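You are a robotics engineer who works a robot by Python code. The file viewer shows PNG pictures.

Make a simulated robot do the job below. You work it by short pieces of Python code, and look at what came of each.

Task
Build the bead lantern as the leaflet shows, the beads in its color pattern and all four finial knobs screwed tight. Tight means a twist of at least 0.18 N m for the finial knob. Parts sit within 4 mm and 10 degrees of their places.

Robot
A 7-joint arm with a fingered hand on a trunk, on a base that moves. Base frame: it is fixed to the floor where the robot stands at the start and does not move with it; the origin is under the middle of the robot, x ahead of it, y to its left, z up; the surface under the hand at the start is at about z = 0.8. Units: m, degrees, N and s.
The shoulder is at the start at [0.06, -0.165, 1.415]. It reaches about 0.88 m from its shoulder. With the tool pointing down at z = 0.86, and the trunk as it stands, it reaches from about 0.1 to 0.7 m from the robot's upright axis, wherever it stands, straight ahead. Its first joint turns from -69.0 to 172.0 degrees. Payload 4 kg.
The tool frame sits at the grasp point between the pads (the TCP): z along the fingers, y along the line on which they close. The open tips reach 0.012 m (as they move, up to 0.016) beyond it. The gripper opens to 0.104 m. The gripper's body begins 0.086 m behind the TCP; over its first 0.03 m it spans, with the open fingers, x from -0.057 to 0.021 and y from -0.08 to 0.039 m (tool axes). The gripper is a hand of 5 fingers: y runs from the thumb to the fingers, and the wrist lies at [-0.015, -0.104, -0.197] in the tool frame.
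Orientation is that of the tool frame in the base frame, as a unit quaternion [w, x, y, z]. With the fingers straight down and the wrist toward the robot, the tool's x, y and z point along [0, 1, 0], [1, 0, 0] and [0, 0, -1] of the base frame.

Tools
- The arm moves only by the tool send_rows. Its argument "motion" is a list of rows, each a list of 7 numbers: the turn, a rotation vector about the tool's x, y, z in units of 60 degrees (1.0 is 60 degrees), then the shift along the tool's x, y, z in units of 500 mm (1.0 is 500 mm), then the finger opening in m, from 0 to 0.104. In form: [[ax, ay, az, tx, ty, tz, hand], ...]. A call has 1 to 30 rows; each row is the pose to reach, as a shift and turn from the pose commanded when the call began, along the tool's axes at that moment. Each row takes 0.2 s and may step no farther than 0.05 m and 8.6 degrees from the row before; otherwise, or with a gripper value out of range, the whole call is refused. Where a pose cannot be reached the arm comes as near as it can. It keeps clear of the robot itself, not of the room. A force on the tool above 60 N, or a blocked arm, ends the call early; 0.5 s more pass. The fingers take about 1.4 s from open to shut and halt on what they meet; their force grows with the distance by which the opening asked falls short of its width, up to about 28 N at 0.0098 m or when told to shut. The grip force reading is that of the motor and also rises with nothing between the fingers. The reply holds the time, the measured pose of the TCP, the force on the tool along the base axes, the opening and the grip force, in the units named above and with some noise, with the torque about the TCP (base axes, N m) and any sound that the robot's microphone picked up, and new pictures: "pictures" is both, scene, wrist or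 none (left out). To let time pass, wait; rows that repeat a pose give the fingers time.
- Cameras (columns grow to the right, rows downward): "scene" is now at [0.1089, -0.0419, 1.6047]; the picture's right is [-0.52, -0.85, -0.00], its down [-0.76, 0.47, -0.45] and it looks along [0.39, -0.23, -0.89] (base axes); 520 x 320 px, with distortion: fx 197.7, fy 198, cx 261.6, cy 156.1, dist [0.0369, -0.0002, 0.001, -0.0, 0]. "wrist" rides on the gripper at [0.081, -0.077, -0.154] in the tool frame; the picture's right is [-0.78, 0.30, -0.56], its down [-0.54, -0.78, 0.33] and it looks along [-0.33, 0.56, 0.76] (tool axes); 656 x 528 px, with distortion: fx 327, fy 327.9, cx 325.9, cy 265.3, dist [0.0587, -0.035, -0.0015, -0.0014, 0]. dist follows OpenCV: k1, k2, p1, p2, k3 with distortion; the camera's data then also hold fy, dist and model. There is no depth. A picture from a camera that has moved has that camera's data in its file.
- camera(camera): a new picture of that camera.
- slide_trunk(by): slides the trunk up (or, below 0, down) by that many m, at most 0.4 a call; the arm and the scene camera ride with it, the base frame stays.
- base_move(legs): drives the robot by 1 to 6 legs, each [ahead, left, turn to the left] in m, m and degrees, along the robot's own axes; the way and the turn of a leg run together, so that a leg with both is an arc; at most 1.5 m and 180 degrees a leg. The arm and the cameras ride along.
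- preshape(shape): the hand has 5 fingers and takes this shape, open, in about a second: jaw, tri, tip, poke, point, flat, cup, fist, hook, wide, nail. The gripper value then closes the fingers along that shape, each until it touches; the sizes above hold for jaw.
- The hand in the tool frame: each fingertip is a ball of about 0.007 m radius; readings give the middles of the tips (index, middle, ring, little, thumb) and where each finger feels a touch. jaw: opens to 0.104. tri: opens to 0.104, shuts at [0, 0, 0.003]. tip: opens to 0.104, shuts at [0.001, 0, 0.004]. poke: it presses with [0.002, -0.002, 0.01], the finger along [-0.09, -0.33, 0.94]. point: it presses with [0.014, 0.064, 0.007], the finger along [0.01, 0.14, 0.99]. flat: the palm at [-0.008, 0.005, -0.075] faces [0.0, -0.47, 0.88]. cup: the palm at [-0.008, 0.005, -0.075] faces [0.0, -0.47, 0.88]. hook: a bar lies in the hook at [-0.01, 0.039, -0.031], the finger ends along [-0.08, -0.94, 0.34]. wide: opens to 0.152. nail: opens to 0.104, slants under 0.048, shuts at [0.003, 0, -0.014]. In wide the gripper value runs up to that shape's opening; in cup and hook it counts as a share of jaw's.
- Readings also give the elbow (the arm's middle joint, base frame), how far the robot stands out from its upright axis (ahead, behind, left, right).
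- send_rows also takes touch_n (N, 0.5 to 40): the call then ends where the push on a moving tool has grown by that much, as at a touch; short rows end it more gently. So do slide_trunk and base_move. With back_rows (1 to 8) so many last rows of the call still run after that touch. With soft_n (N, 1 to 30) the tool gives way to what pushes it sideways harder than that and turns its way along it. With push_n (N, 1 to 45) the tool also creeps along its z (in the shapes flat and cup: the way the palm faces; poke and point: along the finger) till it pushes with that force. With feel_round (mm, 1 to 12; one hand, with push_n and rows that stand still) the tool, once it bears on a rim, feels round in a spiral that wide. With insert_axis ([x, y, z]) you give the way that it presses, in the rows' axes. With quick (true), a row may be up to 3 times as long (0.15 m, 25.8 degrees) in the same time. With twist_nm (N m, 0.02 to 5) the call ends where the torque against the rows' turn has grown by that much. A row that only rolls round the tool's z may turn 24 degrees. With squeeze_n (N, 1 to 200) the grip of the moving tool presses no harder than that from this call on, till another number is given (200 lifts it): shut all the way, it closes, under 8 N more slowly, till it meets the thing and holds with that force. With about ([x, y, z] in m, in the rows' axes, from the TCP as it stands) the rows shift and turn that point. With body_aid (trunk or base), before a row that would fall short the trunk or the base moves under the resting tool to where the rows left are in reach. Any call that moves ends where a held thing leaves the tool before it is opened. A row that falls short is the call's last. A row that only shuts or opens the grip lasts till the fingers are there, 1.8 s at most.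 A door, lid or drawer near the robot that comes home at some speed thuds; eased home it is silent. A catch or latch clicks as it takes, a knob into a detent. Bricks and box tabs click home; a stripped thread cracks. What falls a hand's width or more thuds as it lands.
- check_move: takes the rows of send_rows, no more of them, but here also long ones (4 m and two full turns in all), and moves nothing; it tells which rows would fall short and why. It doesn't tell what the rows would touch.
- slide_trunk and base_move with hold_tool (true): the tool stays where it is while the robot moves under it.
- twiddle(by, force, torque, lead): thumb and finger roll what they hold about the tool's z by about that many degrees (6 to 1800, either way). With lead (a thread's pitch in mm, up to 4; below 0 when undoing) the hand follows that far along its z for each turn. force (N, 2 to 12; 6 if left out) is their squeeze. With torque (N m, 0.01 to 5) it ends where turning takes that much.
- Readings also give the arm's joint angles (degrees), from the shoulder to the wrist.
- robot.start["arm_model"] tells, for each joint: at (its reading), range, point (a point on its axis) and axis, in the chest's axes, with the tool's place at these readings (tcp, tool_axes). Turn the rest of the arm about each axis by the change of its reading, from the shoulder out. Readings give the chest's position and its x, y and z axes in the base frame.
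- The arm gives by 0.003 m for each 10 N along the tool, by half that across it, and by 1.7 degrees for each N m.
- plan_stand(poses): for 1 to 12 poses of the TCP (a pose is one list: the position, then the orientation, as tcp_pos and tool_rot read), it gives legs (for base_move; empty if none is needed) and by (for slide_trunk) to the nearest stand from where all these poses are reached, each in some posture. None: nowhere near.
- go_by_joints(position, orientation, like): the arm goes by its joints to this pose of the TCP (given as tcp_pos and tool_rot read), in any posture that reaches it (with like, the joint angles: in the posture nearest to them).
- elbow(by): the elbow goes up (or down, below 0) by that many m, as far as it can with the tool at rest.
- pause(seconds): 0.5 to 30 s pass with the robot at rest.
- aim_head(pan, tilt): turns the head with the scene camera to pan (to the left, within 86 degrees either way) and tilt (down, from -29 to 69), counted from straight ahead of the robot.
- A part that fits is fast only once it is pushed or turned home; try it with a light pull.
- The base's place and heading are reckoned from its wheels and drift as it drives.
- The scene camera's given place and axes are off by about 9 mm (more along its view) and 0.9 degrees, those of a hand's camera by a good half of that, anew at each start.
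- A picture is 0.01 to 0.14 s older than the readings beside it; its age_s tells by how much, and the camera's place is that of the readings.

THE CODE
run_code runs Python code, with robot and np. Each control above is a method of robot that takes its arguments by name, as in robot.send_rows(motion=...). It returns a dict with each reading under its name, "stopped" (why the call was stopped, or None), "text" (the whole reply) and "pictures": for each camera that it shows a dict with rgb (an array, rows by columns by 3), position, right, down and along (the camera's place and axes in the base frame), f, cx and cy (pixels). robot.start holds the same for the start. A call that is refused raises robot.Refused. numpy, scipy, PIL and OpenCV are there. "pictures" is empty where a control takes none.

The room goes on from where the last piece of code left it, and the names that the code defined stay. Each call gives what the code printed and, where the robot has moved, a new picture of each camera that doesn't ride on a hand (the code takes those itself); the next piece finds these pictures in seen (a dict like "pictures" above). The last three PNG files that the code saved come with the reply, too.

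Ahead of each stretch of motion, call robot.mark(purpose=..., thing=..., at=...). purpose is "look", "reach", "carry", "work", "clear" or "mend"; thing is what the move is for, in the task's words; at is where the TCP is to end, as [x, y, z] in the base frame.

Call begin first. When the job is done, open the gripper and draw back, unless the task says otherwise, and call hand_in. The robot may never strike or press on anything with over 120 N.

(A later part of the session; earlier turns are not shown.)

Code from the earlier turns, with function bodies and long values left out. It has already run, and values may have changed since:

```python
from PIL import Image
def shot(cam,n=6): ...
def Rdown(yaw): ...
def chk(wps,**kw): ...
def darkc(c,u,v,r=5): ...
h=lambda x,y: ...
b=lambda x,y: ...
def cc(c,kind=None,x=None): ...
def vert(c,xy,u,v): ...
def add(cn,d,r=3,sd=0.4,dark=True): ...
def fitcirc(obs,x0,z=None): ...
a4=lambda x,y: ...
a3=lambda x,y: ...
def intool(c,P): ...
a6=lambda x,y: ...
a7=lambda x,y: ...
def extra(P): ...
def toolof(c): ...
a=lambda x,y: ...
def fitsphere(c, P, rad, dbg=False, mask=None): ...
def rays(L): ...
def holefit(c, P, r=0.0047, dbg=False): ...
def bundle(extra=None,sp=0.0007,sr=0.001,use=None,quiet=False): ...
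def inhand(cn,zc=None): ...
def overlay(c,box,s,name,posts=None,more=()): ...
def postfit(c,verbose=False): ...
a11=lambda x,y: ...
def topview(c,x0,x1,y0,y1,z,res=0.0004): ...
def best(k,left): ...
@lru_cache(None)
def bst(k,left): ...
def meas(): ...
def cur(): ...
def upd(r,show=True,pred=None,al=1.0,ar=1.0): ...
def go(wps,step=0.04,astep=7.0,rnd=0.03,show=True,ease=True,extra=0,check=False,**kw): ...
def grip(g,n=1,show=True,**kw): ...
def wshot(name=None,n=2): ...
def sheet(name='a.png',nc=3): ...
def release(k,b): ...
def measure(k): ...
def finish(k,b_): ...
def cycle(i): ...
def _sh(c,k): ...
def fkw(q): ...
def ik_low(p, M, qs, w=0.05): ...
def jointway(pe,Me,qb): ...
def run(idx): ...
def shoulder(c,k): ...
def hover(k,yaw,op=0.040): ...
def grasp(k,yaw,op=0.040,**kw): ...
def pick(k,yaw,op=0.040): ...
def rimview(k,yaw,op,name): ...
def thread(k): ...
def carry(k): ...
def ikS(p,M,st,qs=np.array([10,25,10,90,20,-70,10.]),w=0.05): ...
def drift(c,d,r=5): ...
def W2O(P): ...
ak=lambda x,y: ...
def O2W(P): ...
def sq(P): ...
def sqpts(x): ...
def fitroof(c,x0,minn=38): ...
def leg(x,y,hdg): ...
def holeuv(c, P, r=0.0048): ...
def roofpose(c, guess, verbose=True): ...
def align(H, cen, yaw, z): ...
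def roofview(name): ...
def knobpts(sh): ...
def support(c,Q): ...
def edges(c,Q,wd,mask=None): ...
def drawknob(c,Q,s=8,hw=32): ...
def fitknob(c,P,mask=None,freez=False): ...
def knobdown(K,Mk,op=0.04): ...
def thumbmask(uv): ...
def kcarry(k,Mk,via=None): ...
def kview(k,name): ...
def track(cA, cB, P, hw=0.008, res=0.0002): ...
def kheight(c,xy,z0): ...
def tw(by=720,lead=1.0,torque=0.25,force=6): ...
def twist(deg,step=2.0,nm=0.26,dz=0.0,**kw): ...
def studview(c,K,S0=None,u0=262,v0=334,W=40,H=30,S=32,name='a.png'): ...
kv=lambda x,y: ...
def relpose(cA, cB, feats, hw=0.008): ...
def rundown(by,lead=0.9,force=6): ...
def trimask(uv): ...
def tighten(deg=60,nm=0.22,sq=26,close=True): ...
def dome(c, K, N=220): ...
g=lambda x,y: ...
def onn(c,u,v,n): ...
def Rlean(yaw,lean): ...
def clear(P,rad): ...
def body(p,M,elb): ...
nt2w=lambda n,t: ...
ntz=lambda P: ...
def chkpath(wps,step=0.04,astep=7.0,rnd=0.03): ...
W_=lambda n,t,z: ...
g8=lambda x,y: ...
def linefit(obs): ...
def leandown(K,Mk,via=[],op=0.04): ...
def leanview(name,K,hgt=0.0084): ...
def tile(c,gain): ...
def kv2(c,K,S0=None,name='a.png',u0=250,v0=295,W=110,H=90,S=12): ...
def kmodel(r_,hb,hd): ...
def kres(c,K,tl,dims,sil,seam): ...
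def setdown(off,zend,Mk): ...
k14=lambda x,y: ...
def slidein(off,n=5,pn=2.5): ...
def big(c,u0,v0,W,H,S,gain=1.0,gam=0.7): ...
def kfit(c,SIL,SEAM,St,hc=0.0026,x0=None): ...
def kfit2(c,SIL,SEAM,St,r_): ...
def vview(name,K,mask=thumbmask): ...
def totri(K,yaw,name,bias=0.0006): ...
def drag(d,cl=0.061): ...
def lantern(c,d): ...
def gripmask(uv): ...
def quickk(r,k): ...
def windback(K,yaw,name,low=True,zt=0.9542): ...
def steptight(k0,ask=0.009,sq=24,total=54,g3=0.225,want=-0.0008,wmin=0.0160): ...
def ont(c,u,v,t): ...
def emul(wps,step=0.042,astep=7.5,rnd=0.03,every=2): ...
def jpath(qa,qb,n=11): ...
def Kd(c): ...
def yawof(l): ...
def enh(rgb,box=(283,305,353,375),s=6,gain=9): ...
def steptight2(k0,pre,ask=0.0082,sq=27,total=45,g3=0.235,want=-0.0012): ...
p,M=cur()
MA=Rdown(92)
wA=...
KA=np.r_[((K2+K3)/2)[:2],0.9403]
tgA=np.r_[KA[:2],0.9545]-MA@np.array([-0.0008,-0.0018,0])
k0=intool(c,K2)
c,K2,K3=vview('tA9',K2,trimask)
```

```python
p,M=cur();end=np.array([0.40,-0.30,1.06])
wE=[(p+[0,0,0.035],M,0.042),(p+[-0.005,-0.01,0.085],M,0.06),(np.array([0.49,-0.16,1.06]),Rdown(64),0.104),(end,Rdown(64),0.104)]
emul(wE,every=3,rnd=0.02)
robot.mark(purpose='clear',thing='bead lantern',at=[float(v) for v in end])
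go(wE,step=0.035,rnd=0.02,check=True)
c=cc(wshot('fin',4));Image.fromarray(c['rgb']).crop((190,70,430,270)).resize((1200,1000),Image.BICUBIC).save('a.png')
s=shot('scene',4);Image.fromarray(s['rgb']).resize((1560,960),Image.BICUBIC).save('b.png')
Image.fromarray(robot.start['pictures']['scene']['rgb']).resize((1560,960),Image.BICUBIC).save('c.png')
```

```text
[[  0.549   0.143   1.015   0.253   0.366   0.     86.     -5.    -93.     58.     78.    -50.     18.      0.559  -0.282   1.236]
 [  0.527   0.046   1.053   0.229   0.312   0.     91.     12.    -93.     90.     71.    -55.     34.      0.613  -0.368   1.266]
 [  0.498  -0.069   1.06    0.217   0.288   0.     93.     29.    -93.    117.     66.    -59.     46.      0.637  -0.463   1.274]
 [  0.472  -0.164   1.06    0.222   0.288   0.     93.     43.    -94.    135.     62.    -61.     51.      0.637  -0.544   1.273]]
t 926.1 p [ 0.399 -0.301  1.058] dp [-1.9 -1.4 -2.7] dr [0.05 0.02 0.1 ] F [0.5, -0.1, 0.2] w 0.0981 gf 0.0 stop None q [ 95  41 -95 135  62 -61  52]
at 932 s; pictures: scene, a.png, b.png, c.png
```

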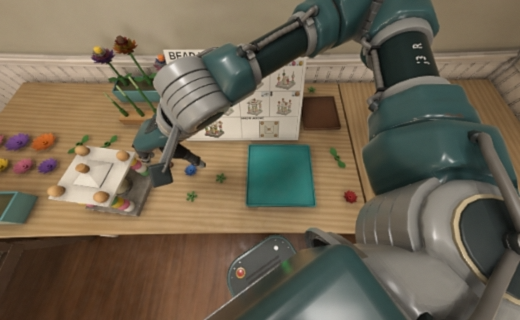

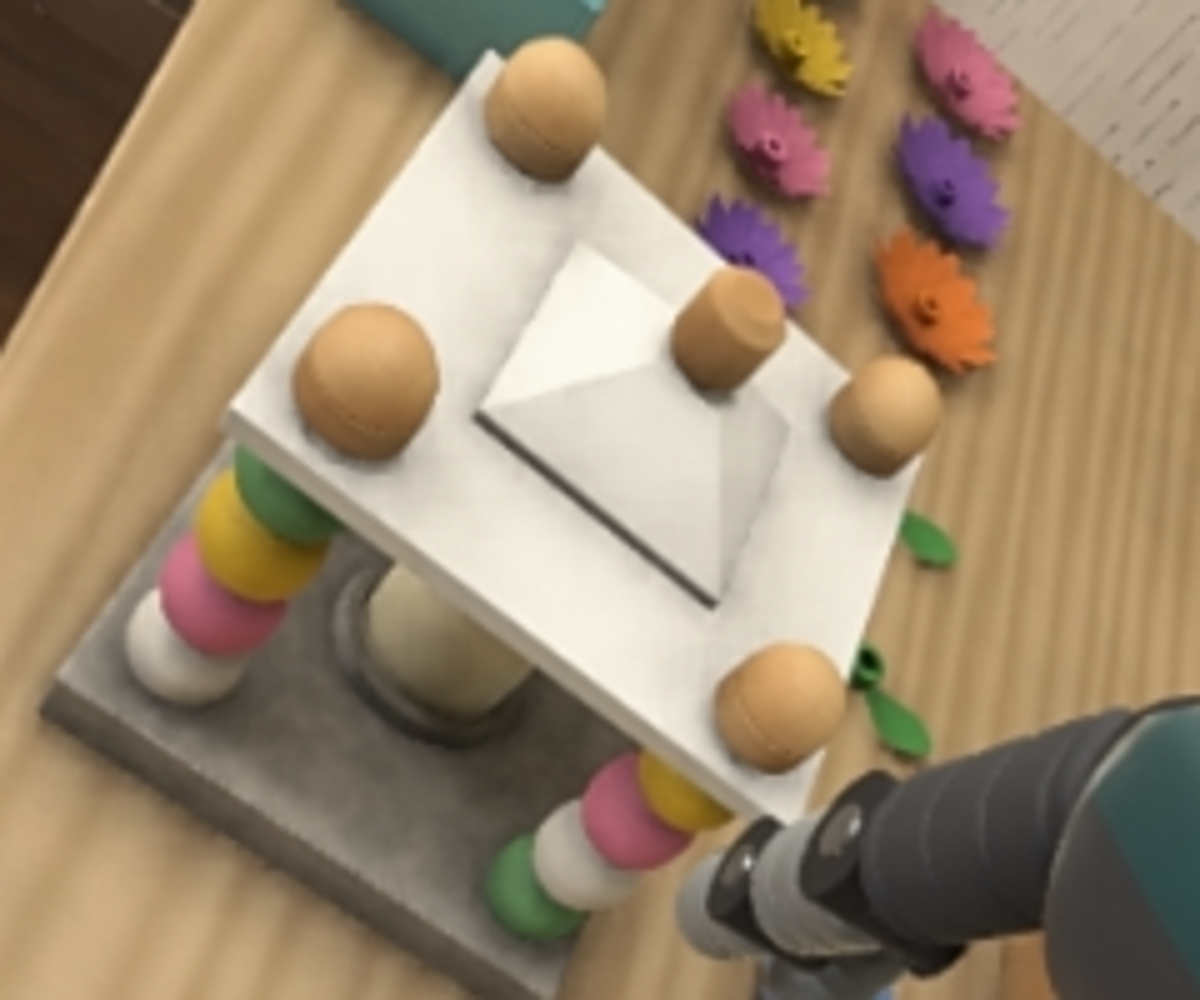

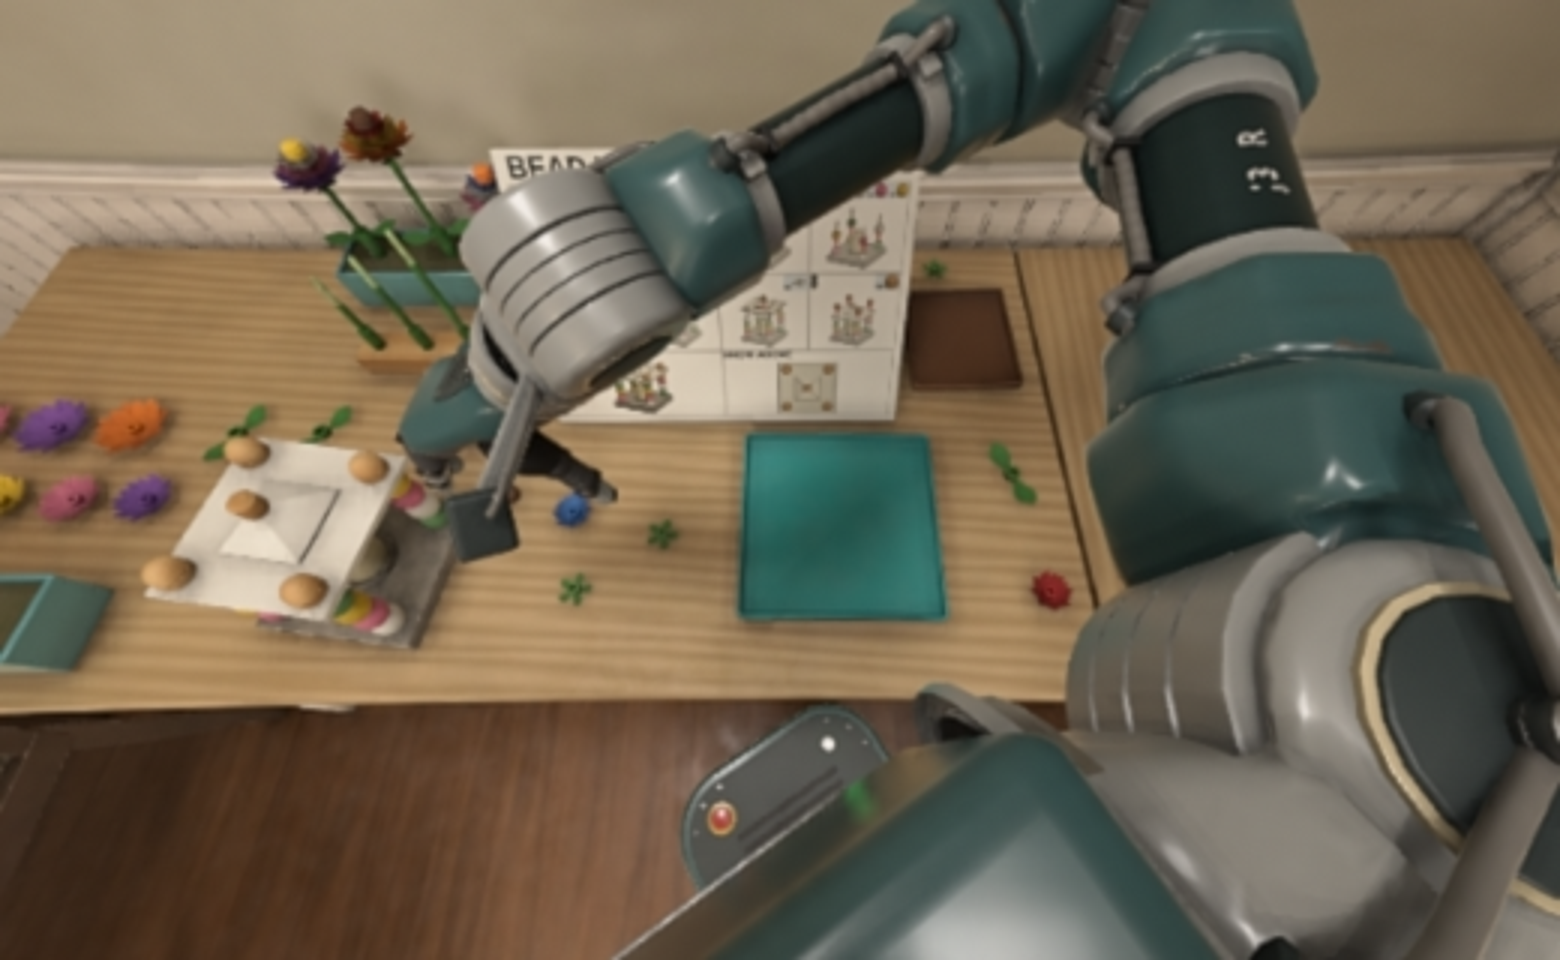

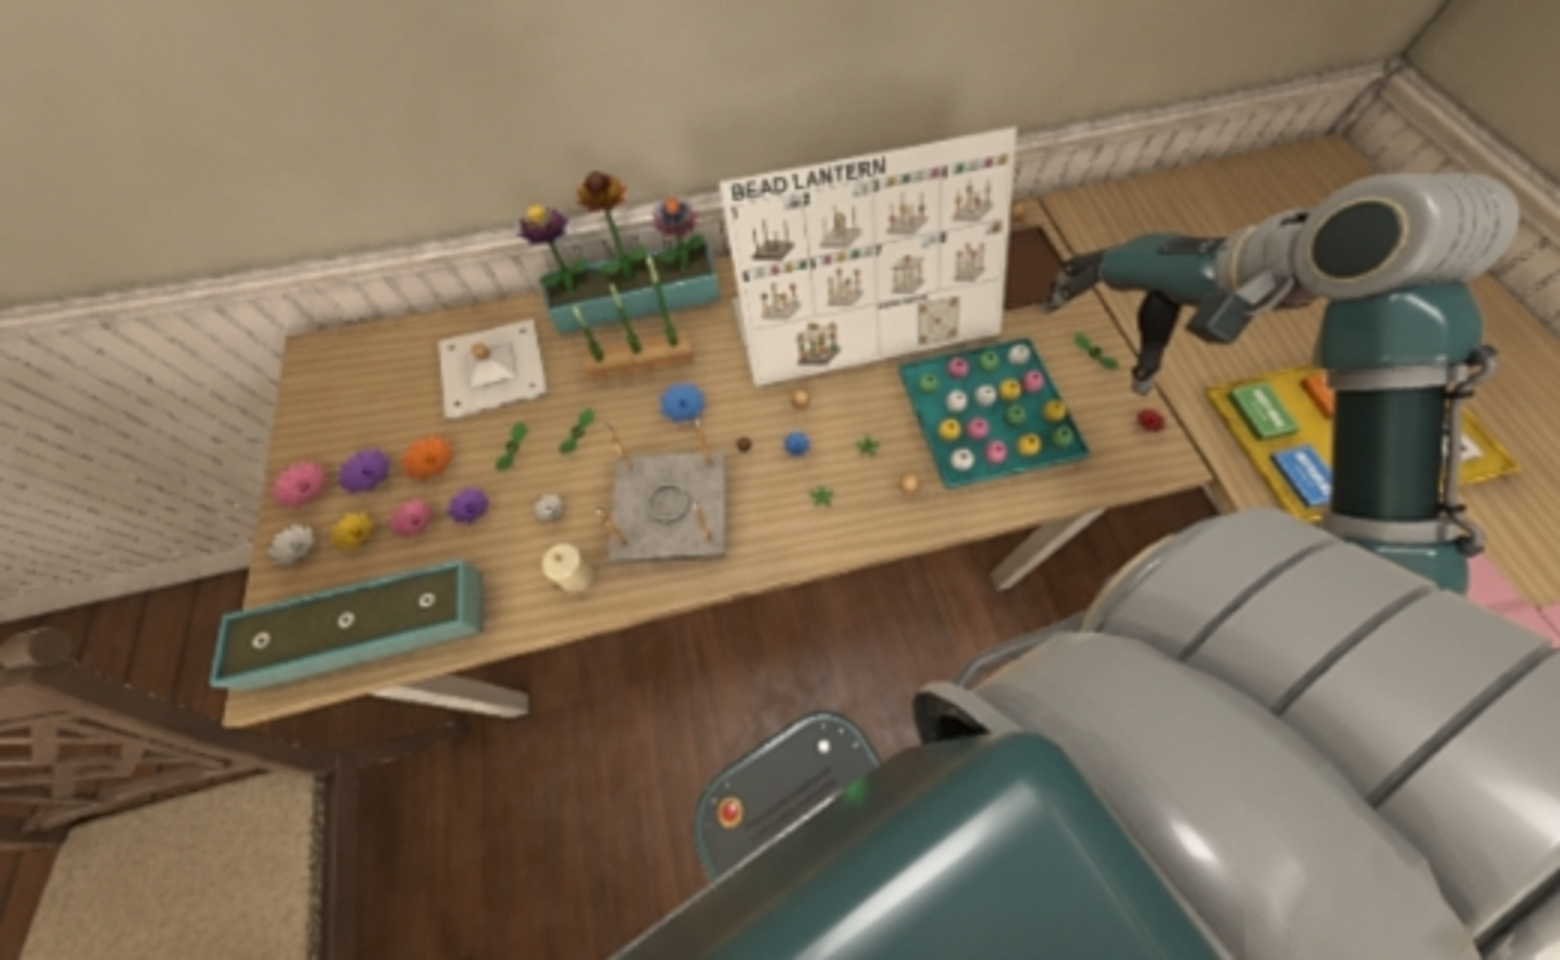

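Request:
hand_in()

```text
Handed in.
```

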